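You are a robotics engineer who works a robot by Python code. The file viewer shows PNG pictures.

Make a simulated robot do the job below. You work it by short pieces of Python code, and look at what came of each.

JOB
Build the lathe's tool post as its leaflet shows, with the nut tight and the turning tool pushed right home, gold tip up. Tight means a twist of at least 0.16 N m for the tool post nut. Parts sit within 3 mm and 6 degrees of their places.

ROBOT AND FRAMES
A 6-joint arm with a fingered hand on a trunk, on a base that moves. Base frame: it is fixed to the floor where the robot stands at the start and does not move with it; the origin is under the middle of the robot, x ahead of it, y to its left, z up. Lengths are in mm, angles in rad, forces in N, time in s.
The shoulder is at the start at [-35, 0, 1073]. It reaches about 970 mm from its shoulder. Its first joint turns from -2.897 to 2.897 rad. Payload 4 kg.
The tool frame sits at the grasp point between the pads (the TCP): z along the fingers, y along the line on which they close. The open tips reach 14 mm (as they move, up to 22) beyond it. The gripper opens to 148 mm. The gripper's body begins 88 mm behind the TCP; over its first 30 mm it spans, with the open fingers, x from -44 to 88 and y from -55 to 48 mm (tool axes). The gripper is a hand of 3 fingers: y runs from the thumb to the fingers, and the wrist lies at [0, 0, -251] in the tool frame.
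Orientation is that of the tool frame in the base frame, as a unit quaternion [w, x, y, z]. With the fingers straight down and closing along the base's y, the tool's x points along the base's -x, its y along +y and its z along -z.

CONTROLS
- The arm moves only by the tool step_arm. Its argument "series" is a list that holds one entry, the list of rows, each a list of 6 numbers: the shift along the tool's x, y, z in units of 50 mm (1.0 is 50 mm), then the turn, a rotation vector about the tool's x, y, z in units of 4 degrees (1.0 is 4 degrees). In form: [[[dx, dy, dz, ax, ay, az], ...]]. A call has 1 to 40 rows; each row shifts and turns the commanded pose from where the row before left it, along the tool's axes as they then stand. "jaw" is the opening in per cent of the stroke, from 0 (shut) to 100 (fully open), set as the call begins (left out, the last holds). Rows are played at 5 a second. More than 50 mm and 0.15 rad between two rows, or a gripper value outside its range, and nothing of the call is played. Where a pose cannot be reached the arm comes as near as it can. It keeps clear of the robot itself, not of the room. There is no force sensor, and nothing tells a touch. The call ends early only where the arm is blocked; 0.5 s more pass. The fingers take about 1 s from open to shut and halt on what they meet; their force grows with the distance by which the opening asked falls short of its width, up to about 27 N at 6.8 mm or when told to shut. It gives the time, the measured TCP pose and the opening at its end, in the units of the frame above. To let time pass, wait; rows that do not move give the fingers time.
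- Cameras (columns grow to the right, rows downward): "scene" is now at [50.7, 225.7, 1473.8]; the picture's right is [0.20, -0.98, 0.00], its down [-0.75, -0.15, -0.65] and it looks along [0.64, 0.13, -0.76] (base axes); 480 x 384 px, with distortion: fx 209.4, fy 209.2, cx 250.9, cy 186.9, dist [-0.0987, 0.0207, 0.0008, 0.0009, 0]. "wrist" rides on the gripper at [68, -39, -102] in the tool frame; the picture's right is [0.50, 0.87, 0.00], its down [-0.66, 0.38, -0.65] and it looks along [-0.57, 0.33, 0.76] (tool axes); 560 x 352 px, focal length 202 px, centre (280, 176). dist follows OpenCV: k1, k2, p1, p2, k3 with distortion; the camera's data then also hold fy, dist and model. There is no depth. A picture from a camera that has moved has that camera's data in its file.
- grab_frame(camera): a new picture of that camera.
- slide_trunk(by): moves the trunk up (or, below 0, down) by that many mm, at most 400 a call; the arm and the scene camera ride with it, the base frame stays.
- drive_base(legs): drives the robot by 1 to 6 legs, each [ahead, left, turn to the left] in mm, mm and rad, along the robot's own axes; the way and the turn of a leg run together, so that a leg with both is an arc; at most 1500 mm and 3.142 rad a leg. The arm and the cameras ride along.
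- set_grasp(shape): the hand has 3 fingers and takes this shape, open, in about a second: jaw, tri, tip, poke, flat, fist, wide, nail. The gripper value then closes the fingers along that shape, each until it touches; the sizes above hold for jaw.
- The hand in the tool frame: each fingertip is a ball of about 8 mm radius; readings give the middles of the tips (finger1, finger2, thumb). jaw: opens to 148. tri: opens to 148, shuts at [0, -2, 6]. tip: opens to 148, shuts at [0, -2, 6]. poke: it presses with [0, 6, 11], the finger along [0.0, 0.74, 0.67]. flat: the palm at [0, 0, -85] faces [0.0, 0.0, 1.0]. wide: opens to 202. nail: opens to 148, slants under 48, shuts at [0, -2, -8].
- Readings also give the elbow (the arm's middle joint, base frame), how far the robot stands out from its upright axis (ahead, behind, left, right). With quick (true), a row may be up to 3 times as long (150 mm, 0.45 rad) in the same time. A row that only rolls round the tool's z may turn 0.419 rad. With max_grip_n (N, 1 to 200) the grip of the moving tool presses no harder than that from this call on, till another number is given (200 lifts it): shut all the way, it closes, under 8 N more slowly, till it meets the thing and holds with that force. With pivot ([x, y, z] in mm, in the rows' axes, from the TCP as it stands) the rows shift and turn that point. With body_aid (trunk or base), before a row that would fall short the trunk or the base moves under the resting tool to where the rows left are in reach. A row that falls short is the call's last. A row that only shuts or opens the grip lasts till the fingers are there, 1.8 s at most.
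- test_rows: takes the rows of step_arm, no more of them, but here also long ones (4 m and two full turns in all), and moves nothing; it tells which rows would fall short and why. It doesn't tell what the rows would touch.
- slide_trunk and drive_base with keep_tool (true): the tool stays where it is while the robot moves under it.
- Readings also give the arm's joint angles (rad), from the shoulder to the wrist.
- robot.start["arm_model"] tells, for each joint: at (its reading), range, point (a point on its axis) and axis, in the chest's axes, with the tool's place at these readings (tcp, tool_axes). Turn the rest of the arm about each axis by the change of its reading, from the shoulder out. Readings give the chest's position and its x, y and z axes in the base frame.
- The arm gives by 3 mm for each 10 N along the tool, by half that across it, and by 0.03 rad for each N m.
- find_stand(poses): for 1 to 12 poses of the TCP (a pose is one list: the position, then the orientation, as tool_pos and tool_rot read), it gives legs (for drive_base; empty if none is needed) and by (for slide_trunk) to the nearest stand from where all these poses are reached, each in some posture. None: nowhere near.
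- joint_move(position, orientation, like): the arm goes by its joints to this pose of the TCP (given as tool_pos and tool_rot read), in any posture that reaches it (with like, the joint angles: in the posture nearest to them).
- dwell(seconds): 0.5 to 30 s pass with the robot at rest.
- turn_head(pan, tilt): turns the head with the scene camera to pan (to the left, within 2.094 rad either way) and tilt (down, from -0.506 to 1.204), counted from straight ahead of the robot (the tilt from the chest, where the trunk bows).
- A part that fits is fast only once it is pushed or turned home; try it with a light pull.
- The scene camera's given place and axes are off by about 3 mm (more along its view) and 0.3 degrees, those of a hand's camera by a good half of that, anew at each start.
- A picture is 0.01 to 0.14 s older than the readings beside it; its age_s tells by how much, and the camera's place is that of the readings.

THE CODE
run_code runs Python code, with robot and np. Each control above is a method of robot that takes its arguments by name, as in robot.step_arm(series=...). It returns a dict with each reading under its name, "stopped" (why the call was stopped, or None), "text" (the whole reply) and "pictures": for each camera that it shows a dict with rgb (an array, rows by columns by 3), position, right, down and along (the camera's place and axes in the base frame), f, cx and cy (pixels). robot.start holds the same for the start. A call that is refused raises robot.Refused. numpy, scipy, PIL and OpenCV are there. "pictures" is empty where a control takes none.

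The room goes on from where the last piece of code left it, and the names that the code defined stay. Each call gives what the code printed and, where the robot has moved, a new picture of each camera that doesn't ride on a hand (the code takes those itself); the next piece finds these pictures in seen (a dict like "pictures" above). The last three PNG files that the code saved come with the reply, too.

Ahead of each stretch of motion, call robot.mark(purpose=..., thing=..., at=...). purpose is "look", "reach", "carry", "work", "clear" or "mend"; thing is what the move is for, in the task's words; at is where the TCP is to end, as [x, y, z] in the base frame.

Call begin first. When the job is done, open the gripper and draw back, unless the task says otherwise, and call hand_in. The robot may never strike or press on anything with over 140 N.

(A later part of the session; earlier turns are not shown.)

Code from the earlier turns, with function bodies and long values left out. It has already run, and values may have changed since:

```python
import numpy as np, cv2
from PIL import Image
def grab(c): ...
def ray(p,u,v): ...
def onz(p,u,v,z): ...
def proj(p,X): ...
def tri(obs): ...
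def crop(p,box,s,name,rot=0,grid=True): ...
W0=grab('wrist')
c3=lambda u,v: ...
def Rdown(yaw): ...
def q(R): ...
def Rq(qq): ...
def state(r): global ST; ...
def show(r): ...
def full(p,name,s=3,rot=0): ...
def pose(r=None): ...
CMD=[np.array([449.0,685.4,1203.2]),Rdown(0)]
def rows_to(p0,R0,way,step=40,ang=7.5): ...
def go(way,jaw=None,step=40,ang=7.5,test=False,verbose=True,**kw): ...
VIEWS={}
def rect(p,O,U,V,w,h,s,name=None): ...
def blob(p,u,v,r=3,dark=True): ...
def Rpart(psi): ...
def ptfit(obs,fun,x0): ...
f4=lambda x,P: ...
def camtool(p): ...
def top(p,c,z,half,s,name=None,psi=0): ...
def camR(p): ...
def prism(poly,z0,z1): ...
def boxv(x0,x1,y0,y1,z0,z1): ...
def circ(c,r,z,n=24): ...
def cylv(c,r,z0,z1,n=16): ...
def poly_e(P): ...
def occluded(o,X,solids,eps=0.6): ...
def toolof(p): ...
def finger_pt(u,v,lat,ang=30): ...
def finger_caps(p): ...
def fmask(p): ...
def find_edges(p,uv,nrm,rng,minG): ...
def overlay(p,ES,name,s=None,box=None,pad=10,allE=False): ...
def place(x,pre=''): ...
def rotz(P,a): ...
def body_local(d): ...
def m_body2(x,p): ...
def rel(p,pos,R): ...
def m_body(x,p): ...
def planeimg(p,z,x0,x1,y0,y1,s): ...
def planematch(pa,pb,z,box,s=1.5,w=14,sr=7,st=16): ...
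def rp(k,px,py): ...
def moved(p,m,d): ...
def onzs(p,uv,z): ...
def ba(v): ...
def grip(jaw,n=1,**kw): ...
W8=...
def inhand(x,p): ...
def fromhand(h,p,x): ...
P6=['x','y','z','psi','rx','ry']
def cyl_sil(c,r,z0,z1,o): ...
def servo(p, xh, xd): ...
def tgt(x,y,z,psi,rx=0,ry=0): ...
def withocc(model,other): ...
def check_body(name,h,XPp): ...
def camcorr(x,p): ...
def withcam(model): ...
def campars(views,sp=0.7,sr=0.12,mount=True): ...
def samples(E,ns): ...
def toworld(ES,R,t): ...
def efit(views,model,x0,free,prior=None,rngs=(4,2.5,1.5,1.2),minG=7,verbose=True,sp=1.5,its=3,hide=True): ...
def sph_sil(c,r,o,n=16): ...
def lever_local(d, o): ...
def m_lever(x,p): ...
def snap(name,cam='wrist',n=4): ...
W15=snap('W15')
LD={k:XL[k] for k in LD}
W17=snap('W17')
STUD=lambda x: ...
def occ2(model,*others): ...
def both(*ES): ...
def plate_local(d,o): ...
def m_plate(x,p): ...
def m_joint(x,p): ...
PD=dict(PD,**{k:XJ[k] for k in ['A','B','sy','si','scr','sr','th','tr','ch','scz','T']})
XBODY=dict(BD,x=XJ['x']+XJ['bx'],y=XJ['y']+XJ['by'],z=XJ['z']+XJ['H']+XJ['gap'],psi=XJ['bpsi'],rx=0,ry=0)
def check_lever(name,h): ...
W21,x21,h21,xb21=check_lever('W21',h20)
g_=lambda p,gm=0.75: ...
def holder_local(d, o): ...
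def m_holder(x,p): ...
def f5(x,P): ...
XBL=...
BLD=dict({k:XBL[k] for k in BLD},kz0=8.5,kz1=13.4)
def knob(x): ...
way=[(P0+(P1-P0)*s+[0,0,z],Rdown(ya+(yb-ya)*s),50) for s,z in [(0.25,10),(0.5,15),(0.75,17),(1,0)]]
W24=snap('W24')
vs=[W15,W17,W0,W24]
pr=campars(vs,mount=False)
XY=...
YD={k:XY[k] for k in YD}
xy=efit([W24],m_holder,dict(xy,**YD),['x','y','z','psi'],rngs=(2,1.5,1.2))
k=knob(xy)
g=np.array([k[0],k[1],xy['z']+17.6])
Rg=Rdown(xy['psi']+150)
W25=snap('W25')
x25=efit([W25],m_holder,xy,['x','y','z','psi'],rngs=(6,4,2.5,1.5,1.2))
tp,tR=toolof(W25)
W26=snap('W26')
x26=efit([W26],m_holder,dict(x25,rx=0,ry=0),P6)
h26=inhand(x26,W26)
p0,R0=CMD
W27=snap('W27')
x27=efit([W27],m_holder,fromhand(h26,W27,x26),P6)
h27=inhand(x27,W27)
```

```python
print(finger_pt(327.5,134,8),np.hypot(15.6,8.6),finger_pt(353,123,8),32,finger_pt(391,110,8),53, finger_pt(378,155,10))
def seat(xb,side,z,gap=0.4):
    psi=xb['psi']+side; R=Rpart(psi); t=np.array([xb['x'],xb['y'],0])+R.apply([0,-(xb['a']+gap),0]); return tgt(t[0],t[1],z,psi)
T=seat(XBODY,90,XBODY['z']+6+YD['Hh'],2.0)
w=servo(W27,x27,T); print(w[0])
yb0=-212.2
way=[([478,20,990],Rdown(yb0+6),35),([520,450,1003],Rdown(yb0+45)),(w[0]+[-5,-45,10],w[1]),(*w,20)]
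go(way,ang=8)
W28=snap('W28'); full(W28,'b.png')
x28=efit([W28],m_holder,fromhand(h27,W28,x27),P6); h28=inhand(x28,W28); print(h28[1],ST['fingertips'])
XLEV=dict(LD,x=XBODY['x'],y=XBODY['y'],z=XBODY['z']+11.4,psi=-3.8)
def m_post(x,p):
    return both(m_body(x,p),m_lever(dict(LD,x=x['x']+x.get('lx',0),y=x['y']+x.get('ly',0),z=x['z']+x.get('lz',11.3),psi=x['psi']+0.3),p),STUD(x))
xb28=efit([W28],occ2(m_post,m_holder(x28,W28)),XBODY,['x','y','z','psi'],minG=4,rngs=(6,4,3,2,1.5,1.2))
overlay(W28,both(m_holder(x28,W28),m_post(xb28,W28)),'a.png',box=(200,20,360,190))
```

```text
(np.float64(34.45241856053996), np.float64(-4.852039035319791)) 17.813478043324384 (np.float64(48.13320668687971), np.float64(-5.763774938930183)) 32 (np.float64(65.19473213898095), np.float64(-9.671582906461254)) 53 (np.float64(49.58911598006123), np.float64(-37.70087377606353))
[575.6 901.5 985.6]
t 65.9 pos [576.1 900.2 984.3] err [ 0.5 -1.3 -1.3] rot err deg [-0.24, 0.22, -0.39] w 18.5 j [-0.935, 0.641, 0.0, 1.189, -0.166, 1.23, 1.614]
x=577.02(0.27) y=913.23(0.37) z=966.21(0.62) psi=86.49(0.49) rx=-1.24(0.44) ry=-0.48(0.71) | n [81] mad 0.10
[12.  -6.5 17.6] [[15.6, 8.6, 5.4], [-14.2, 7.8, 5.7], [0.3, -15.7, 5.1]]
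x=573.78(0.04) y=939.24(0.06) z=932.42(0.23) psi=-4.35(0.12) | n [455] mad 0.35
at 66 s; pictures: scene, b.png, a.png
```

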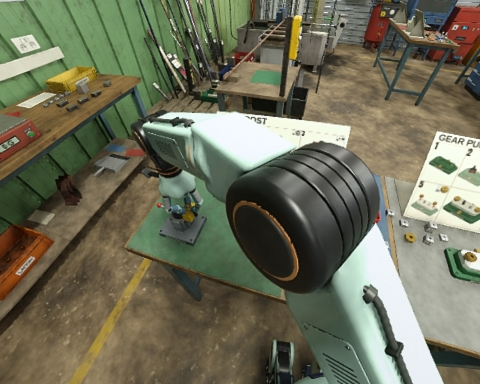

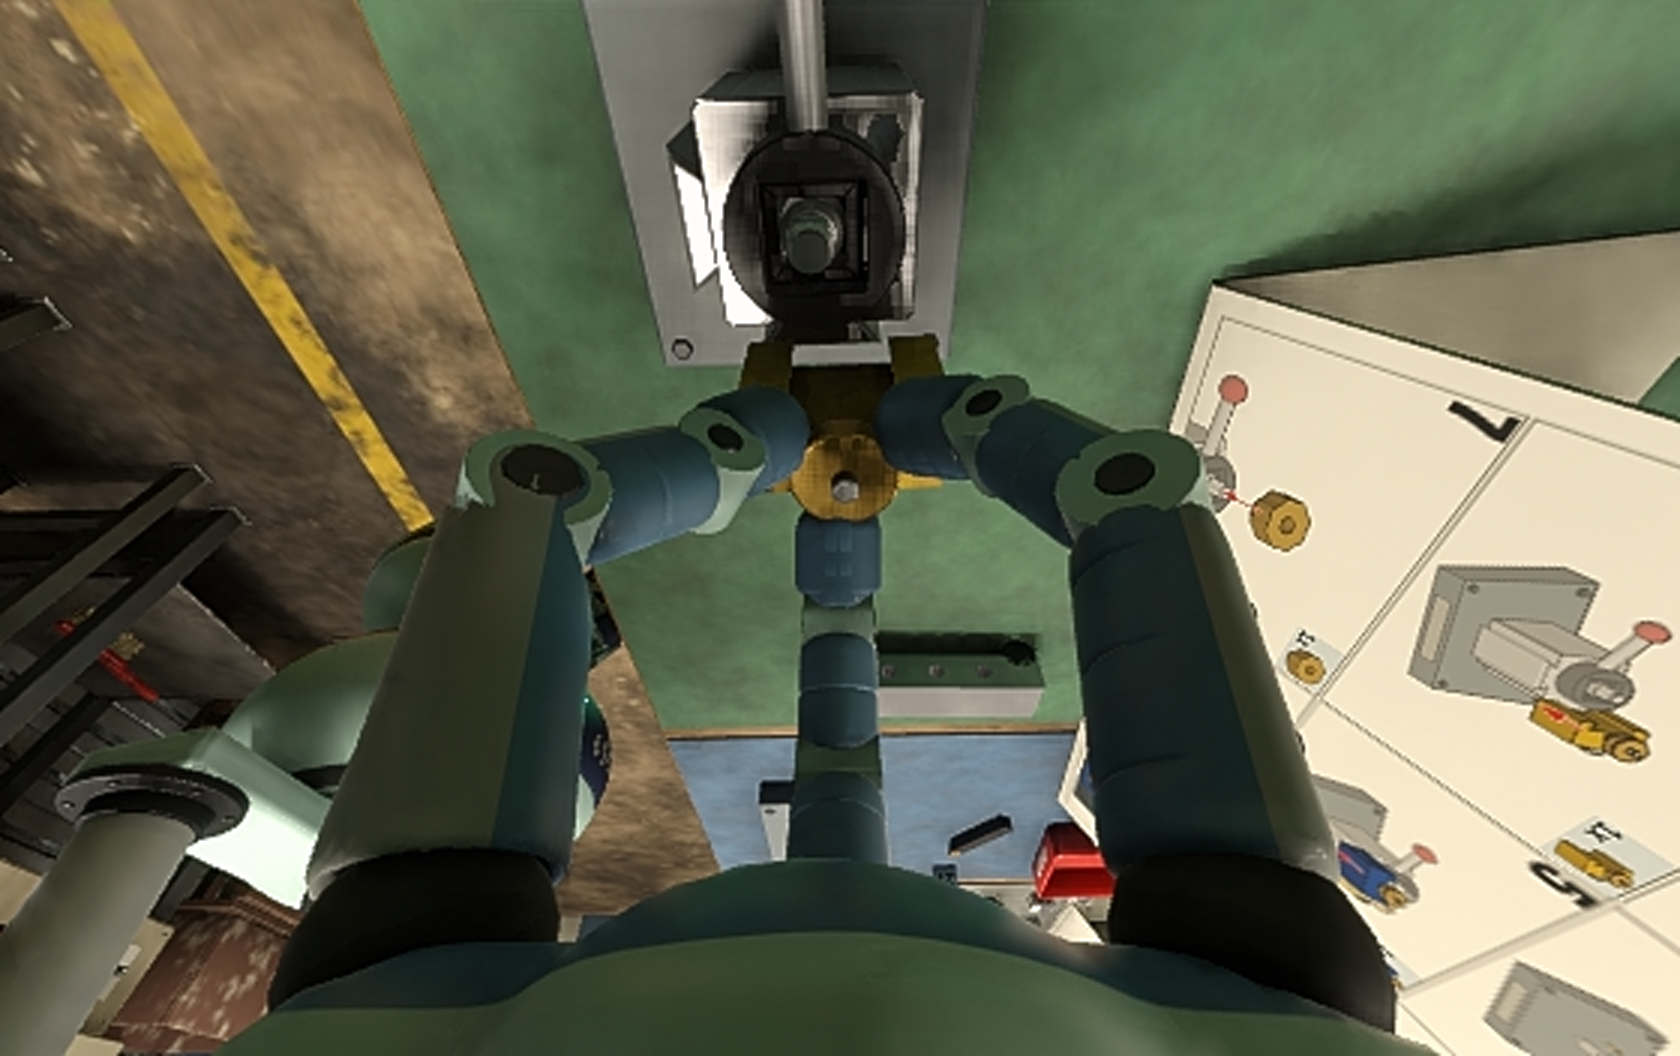

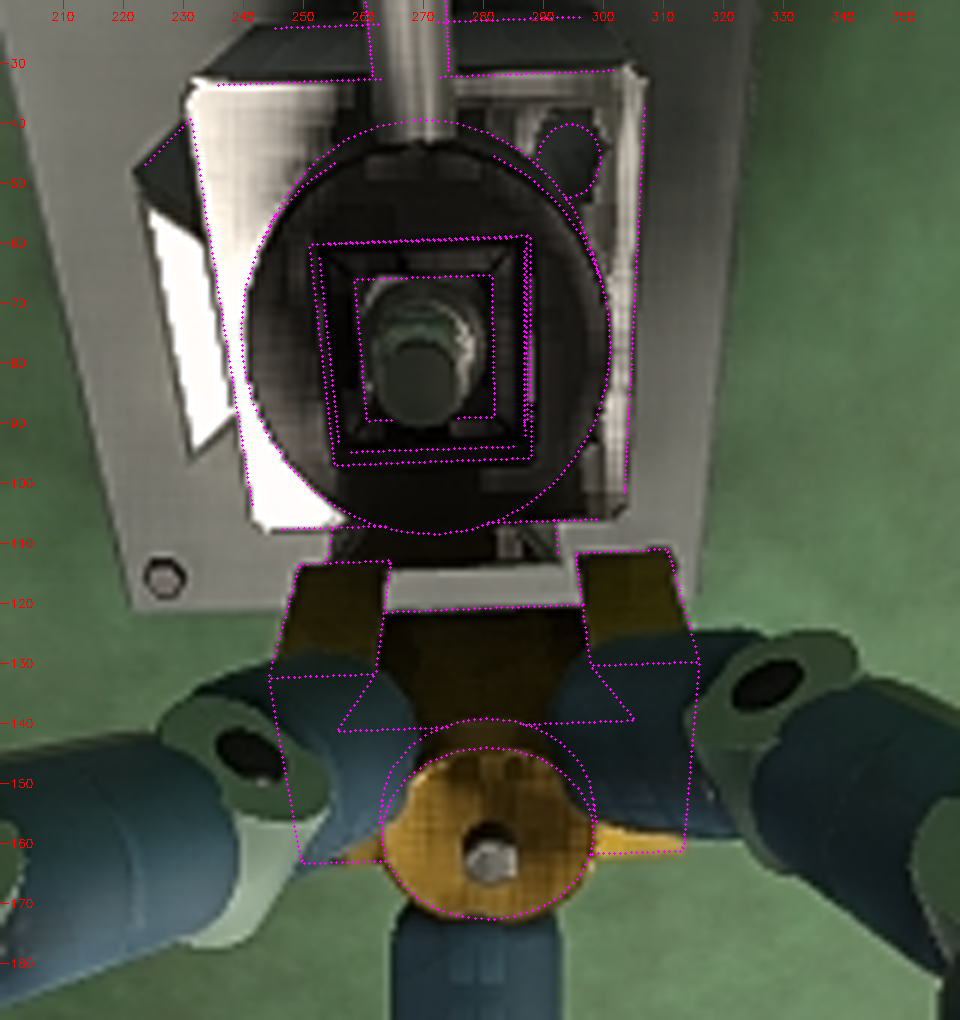

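```python
def finger_caps(p):
    caps=[]
    for t in p['tips']:
        r=np.hypot(t[0],t[1]); e=np.array([t[0]/r,t[1]/r,0]); ez=np.array([0,0,1.])
        rd=np.interp(r,[8,18,33,53,82],[25,34.5,48,65,79.2]); zd=np.interp(r,[8,18,33,53,82],[-4.5,-4.9,-5.8,-9.7,-12.3])
        rm=np.interp(r,[8,18,33,53,82],[45,49.6,57,66,66.5]); zm=np.interp(r,[8,18,33,53,82],[-35,-37.7,-41,-46,-46])
        t2=np.array(t,float)+e*1.0
        caps+= [(t2,t2+(e*rd+ez*zd-t2)*0.4,9.6),(t2+(e*rd+ez*zd-t2)*0.4,e*rd+ez*zd,11),(e*rd+ez*zd,e*rm+ez*zm,12),(e*rm+ez*zm,e*36+ez*-88,14.5)]
    return caps
for p in VIEWS.values(): p.pop('fm',None)
ims=[]
for p in (W28,W21,W8,W24):
    im=cv2.resize(p['rgb'][80:230,170:390],None,fx=3.4,fy=3.4,interpolation=cv2.INTER_CUBIC); m=cv2.resize(fmask(p)[80:230,170:390],(im.shape[1],im.shape[0]),interpolation=cv2.INTER_NEAREST)
    cs,_=cv2.findContours(m,cv2.RETR_LIST,cv2.CHAIN_APPROX_NONE); im=im.copy(); cv2.drawContours(im,cs,-1,(255,0,0),1); ims.append(im)
Image.fromarray(np.vstack([np.hstack(ims[:2]),np.hstack(ims[2:])])).save('b.png')
x26b=efit([W26],m_holder,x26,P6,rngs=(2,1.5,1.2))
x27=efit([W27],m_holder,x27,P6,rngs=(2,1.5,1.2))
x28=efit([W28],m_holder,x28,P6,rngs=(2,1.5,1.2),minG=4); h28=inhand(x28,W28); print(h28[1])
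LEVS=lambda x:([],m_lever(dict(LD,x=x['x'],y=x['y'],z=x['z']+11.4,psi=x['psi']+0.3),W28)[1])
def m_bp(x,p): return both(m_body(x,p),m_plate(dict(PD,x=x['x']-0.18,y=x['y']+0.19,z=x['z']-49.5,psi=x['psi']-0.9),p),LEVS(x))
xb28=efit([W28],occ2(m_body,m_holder(x28,W28),LEVS(xb28),STUD(xb28)),xb28,['x','y','z','psi'],minG=4,rngs=(2,1.5,1.2))
xb28b=efit([W28],occ2(m_bp,m_holder(x28,W28)),xb28,['x','y','z','psi'],minG=4,rngs=(2,1.5,1.2))
overlay(g_(W28),both(m_holder(x28,W28),m_bp(xb28b,W28)),'a.png',box=(200,20,360,190))
```

```text
x=485.25(0.30) y=-46.04(0.13) z=892.65(0.44) psi=-2.52(0.51) rx=0.38(0.37) ry=0.73(0.26) | n [125] mad 0.16
x=485.96(0.29) y=-46.02(0.12) z=915.31(0.45) psi=-0.29(0.44) rx=0.80(0.35) ry=-0.93(0.24) | n [126] mad 0.18
x=577.20(0.14) y=913.42(0.30) z=966.60(0.46) psi=86.35(0.42) rx=-1.27(0.29) ry=-0.08(0.38) | n [113] mad 0.16
[12.2 -6.5 17.2]
x=573.59(0.05) y=939.23(0.07) z=931.87(0.26) psi=-4.17(0.15) | n [243] mad 0.20
x=573.84(0.04) y=939.62(0.06) z=934.13(0.17) psi=-3.95(0.08) | n [489] mad 0.26
at 66 s; pictures: b.png, a.png
```

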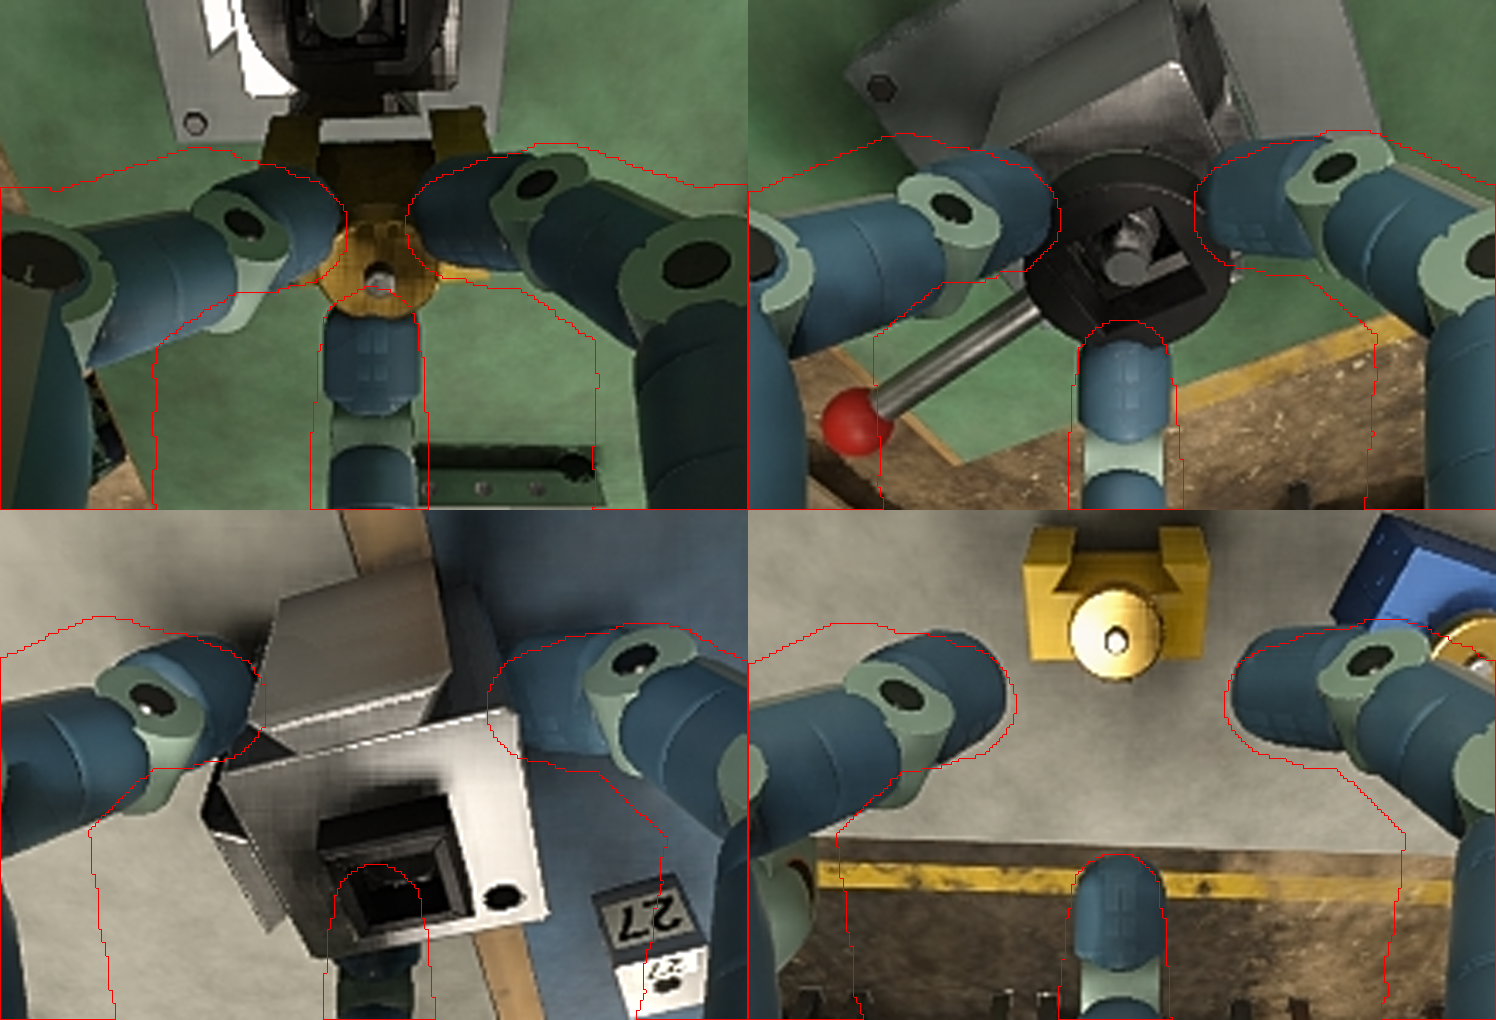

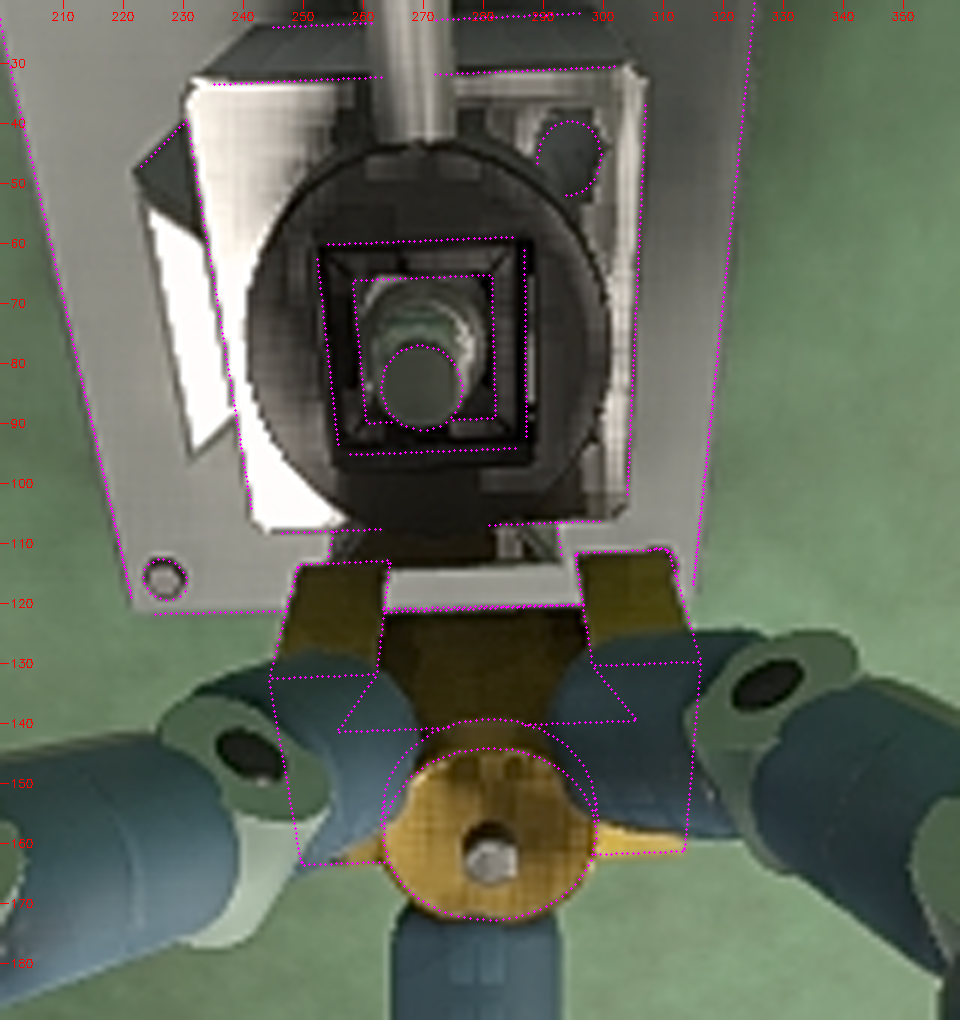

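```python
def post_fit(p,x0,*occ):
    return efit([p],occ2(m_body,LEVS(x0),STUD(x0),*occ),x0,['x','y','z','psi'],minG=4,rngs=(4,3,2,1.5,1.2))
def relpose(xh,xb,side,loc=(0,0,0)):
    R,t=place(xh); P=R@np.array(loc,float)+t; Rb=Rpart(xb['psi']+side); v=Rb.inv().apply(P-np.array([xb['x'],xb['y'],xb['z']]))
    return dict(side=round(v[0],2),gap=round(-v[1]-xb['a'],2),z=round(v[2],2),dpsi=round(xh['psi']-xb['psi']-side,2))
xb=dict(xb28,x=573.7,y=939.4,z=932.7,psi=-4.1)
T=seat(xb,90,xb['z']+2+YD['Hh'],1.0); T.update(rx=-0.6,ry=0.3)
go([(*servo(W28,x28,T),8)])
def check_holder(name,h,x0,side,box=(200,20,360,190),occ=()):
    p=snap(name); xh=efit([p],m_holder,fromhand(h,p,x0),P6,minG=4); hh=inhand(xh,p)
    b=post_fit(p,XBODY,m_holder(xh,p),*occ)
    print('inhand',hh[1],'top',relpose(xh,b,side),'bottom',relpose(xh,b,side,(0,0,-xh['Hh'])),'camerr',toolof(p)[0]-p['cmd'][0],p['tips'].tolist())
    overlay(g_(p),both(m_holder(xh,p),m_body(b,p),LEVS(b)),'a.png',box=box); crop(g_(p,0.6),(235,85,325,145),12,'b.png')
    return p,xh,hh,b
W29,x29,h29,xb29=check_holder('W29',h28,x28,90)
```

```text
t 66.6 pos [570.7 901.8 982.5] err [ 0.3 -0.9 -0.5] rot err deg [0.01, 0.07, -0.44] w 18.9 j [-0.939, 0.628, 0.0, 1.218, -0.155, 1.203, 1.625]
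x=572.70(0.14) y=914.65(0.30) z=965.57(0.47) psi=85.77(0.38) rx=-0.56(0.29) ry=0.38(0.40) | n [113] mad 0.17
x=574.38(0.05) y=939.27(0.08) z=932.65(0.29) psi=-4.07(0.16) | n [203] mad 0.24
inhand [12.1 -6.4 17.6] top {'side': np.float64(0.08), 'gap': np.float64(0.98), 'z': np.float64(32.92), 'dpsi': -0.16} bottom {'side': np.float64(-0.1), 'gap': np.float64(1.28), 'z': np.float64(3.41), 'dpsi': -0.16} camerr [ 0.2 -1.4  0.3] [[15.6, 8.6, 5.4], [-14.2, 7.8, 5.7], [0.3, -15.7, 5.1]]
at 67 s; pictures: scene, a.png, b.png
```

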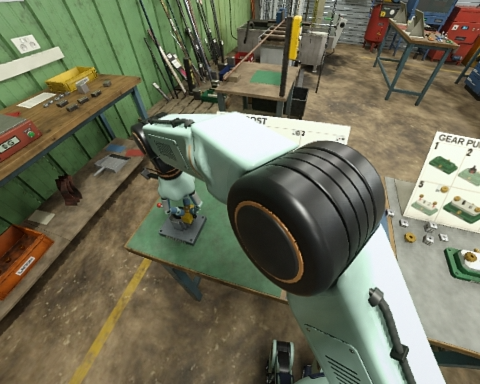

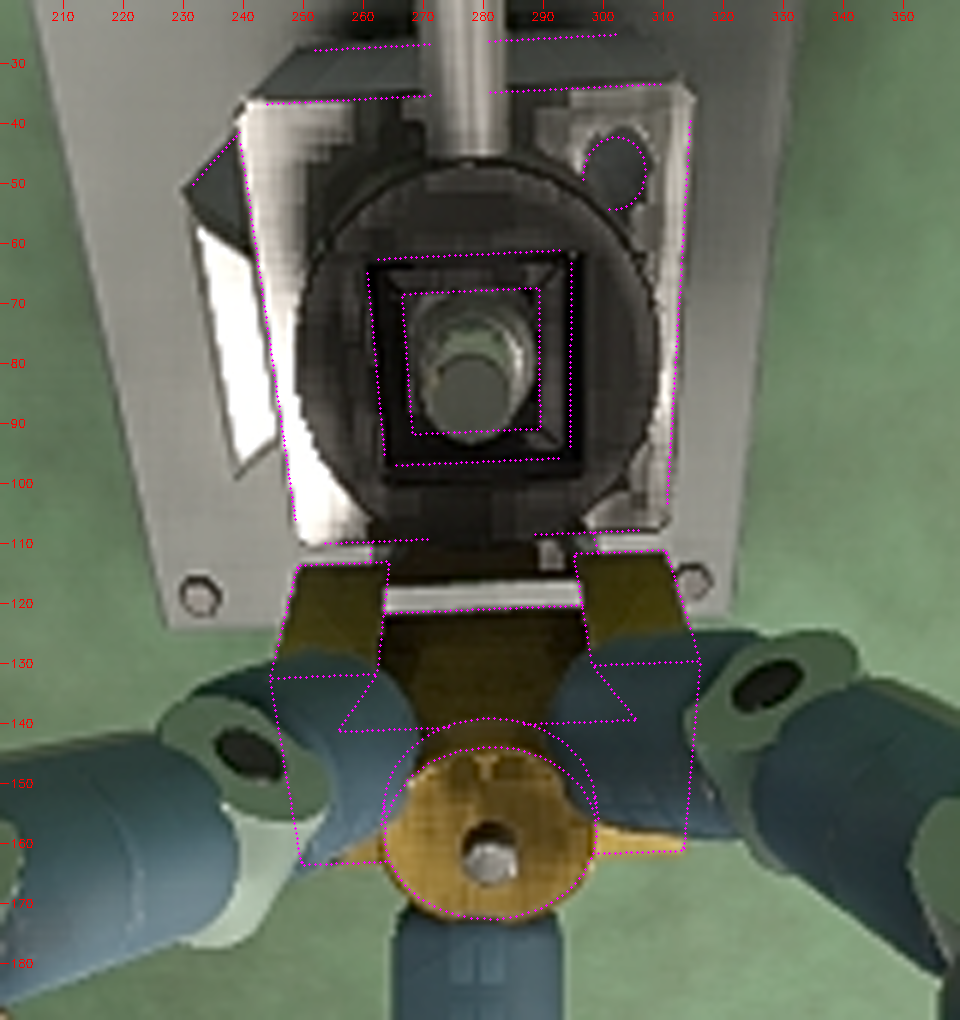

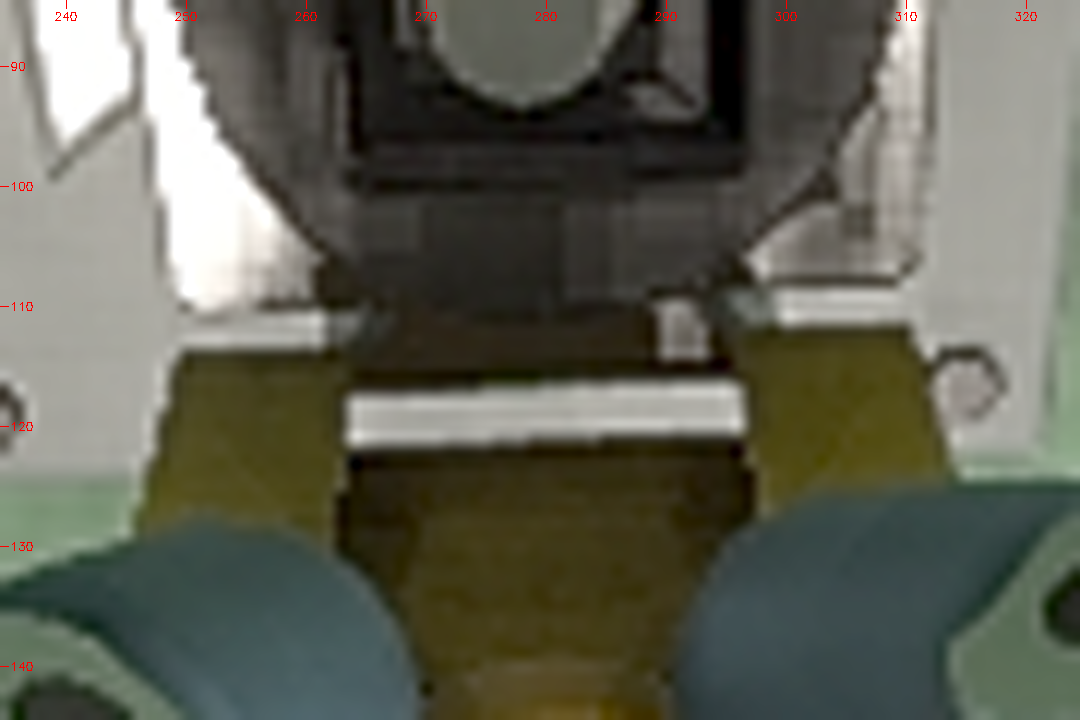

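```python
p0,R0=CMD
go([(p0+[0,0.3,-18],R0,4.5)])
W30,x30,h30,xb30=check_holder('W30',h29,x29,90)
```

```text
t 68.1 pos [569.9 903.  963.8] err [-0.5 -0.  -1.2] rot err deg [0.01, 0.07, -0.44] w 19.0 j [-0.935, 0.648, 0.0, 1.241, -0.159, 1.161, 1.628]
x=573.41(0.21) y=917.21(0.39) z=947.67(0.60) psi=83.86(0.77) rx=-0.85(0.40) ry=1.79(0.58) | n [67] mad 0.24
x=574.66(0.04) y=939.71(0.06) z=931.55(0.23) psi=-4.17(0.15) | n [219] mad 0.20
inhand [13.3 -6.7 15.6] top {'side': np.float64(0.39), 'gap': np.float64(-1.16), 'z': np.float64(16.12), 'dpsi': -1.97} bottom {'side': np.float64(-0.5), 'gap': np.float64(-0.66), 'z': np.float64(-13.37), 'dpsi': -1.97} camerr [ 0.5 -0.3 -1.7] [[14.7, 9.1, 5.7], [-14.2, 7.8, 5.7], [0.3, -15.7, 5.1]]
at 68 s; pictures: scene, a.png, b.png
```

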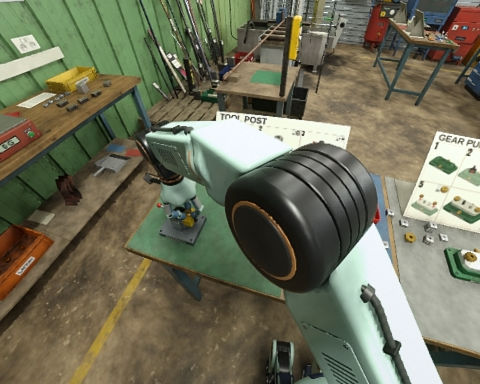

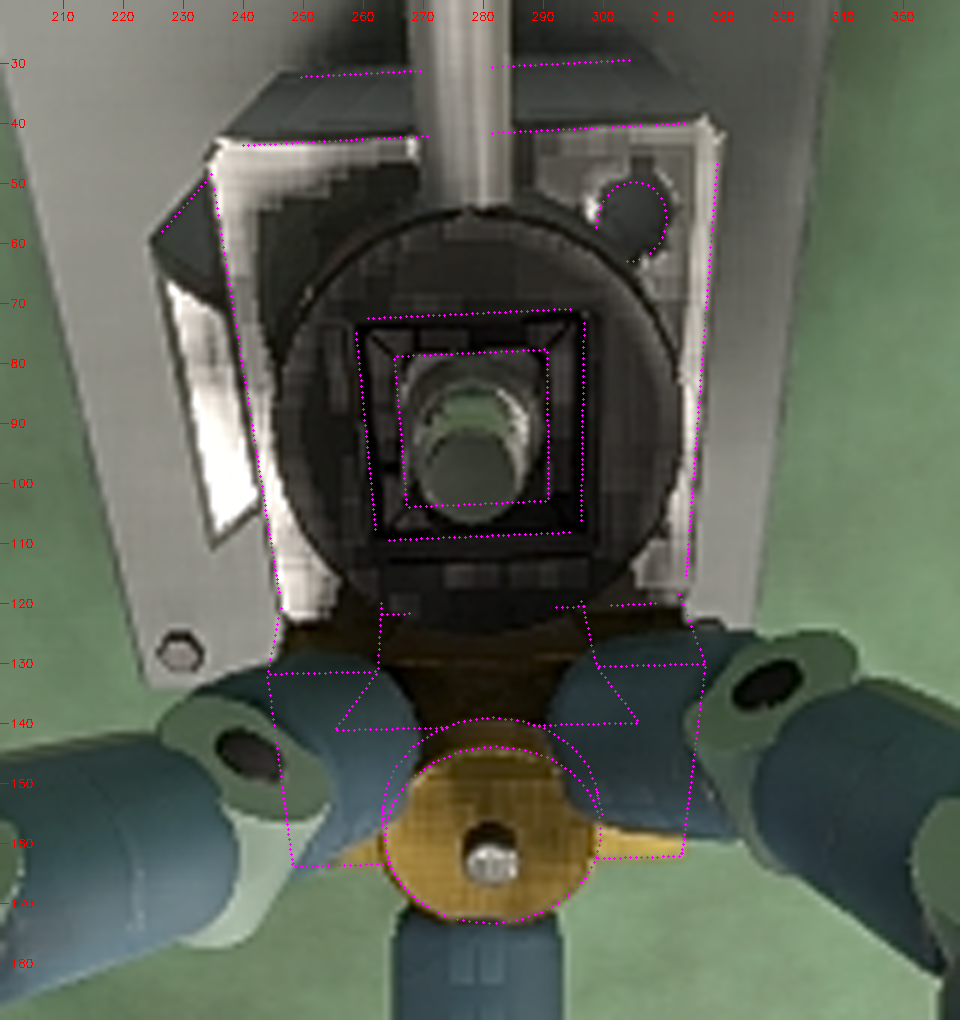

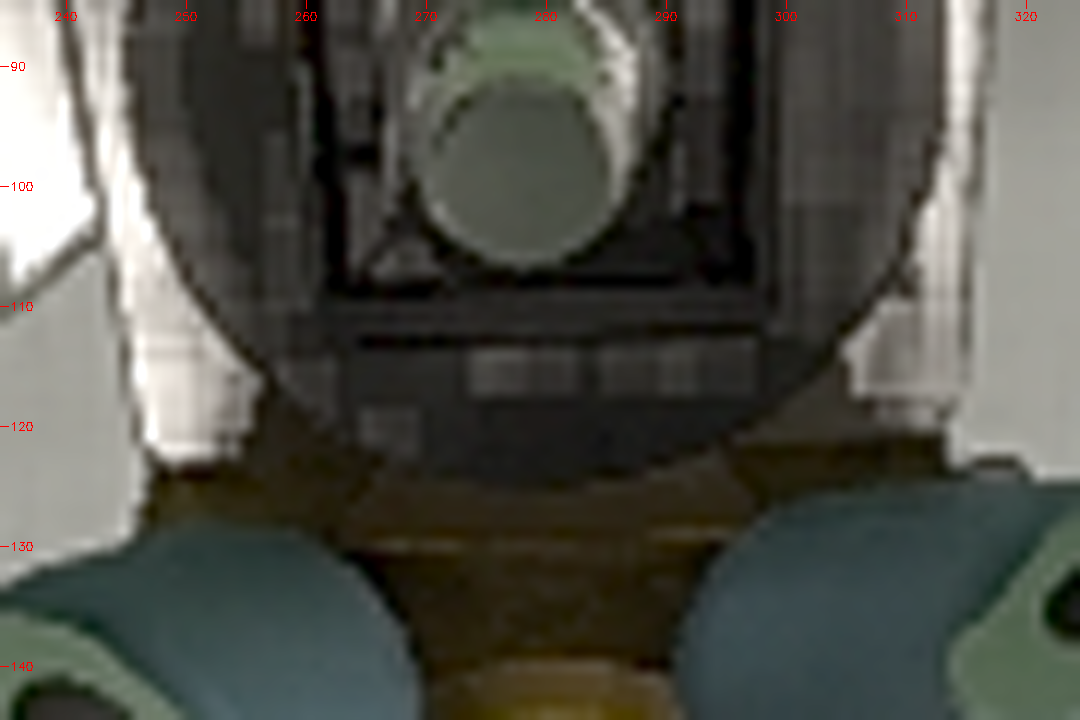

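```python
p0,R0=CMD
go([(p0+[0,0,-17.5],R0,4.5)])
W31=snap('W31'); print(toolof(W31)[0]-CMD[0],ST['fingertips'])
xb31=post_fit(W31,XBODY)
crop(g_(W31),(200,40,360,200),6,'a.png')
```

```text
t 69.4 pos [570.  902.9 950.3] err [-0.4 -0.1  2.8] rot err deg [0.02, -0.19, -0.34] w 19.1 j [-0.932, 0.656, 0.0, 1.265, -0.162, 1.122, 1.632]
[ 0.  -0.5  2.6] [[14.8, 8.9, 5.2], [-14.2, 7.8, 5.7], [0.3, -15.7, 5.1]]
x=574.20(0.04) y=939.97(0.05) z=932.79(0.19) psi=-4.07(0.14) | n [215] mad 0.22
at 69 s; pictures: scene, a.png
```

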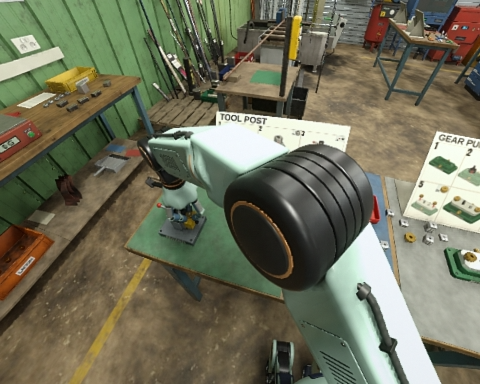

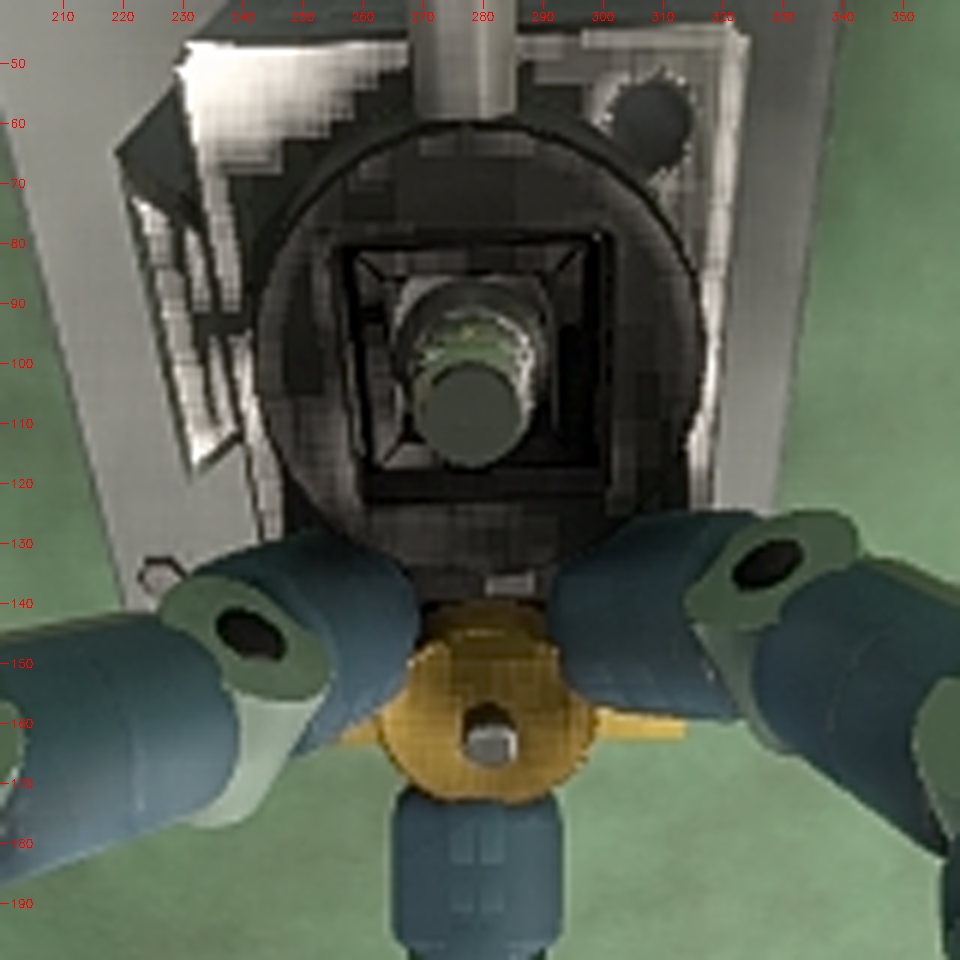

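```python
robot.mark(purpose='clear',thing='yellow tool holder',at=[570,903,990])
p0,R0=CMD
go([(p0+[0,0,3.8],R0),(p0+[0,0,4.2],R0),(p0+[0,0,8],R0),(p0+[0,0,30],R0)],jaw=24)
W32=snap('W32'); xb32=post_fit(W32,XBODY)
T=seat(xb32,90,xb32['z']-9.5,0.8)
x32=efit([W32],occ2(m_holder,m_body(xb32,W32),LEVS(xb32)),dict(YD,**T),['x','y','z','psi'],minG=4,rngs=(5,3,2,1.5,1.2)); print(relpose(x32,xb32,90))
overlay(g_(W32),both(m_holder(x32,W32),m_body(xb32,W32),LEVS(xb32)),'a.png',box=(200,20,360,190)); crop(g_(W32),(220,80,340,170),9,'b.png')
```

```text
t 70.8 pos [570.6 904.1 976.1] err [ 0.2  1.1 -1.4] rot err deg [-0.09, 0.02, -0.44] w 36.9 j [-0.937, 0.634, 0.0, 1.225, -0.157, 1.189, 1.627]
x=574.23(0.05) y=939.66(0.08) z=933.22(0.28) psi=-5.24(0.18) | n [204] mad 0.27
x=573.02(0.16) y=912.92(0.41) z=922.09(0.75) psi=84.90(0.63) | n [100] mad 0.24
{'side': np.float64(1.24), 'gap': np.float64(3.04), 'z': np.float64(-11.12), 'dpsi': 0.14}
at 71 s; pictures: scene, a.png, b.png
```

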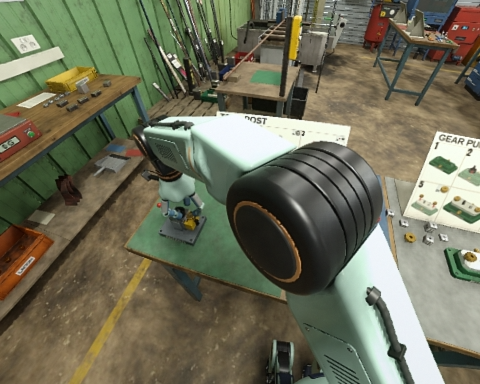

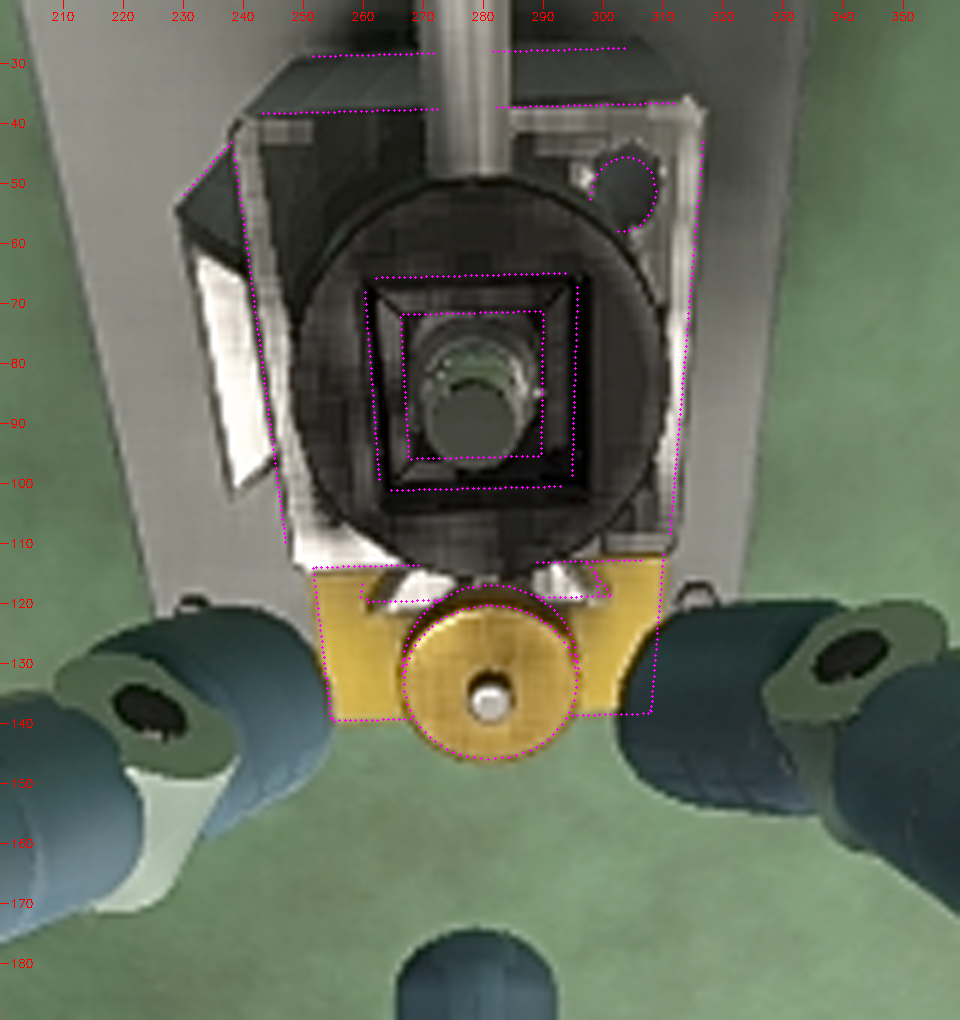

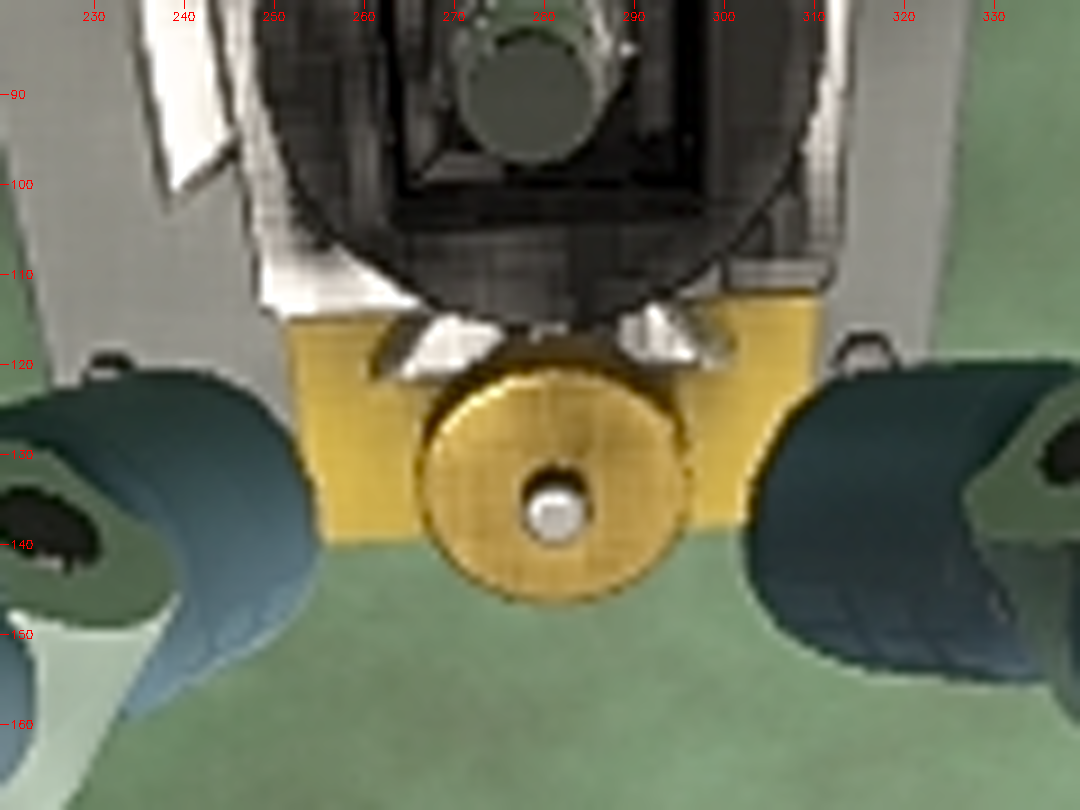

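```python
BLD.update({k:YD[k] for k in ['W','Hh','sd','s0','s1','ky','kr','kz0','kz1']})
xbl=efit([W24],m_holder,dict(XBL,**BLD),['x','y','z','psi'],rngs=(5,3,2,1.5,1.2))
k=knob(xbl); print(k)
robot.mark(purpose='reach',thing='blue tool holder',at=[float(k[0]),float(k[1]),909])
p0,R0=CMD
Rg=Rdown(xbl['psi']+150-360-7)
go([(p0+[0,-10,18],R0,25),([520,400,1003],Rdown(-92),45),([k[0]+3,k[1]+1,962],Rg,45)],jaw=33)
W33=snap('W33')
xb_=efit([W33],m_holder,xbl,['x','y','z','psi'],rngs=(6,4,2.5,1.5,1.2),minG=4)
overlay(g_(W33),m_holder(xb_,W33),'a.png'); full(W33,'b.png')
```

```text
x=449.32(0.21) y=-131.04(0.27) z=893.08(0.53) psi=160.14(0.22) | n [161] mad 0.08
[ 461.3 -135.4  904.2]
t 76.7 pos [ 461.9 -135.5  962.1] err [-2.4 -1.1  0.1] rot err deg [0.05, -0.16, -0.01] w 49.6 j [1.154, 0.71, 0.0, 1.185, 0.169, 1.18, -1.792]
x=447.32(0.21) y=-131.41(0.14) z=892.14(0.61) psi=160.11(0.26) | n [223] mad 0.22
at 77 s; pictures: scene, a.png, b.png
```

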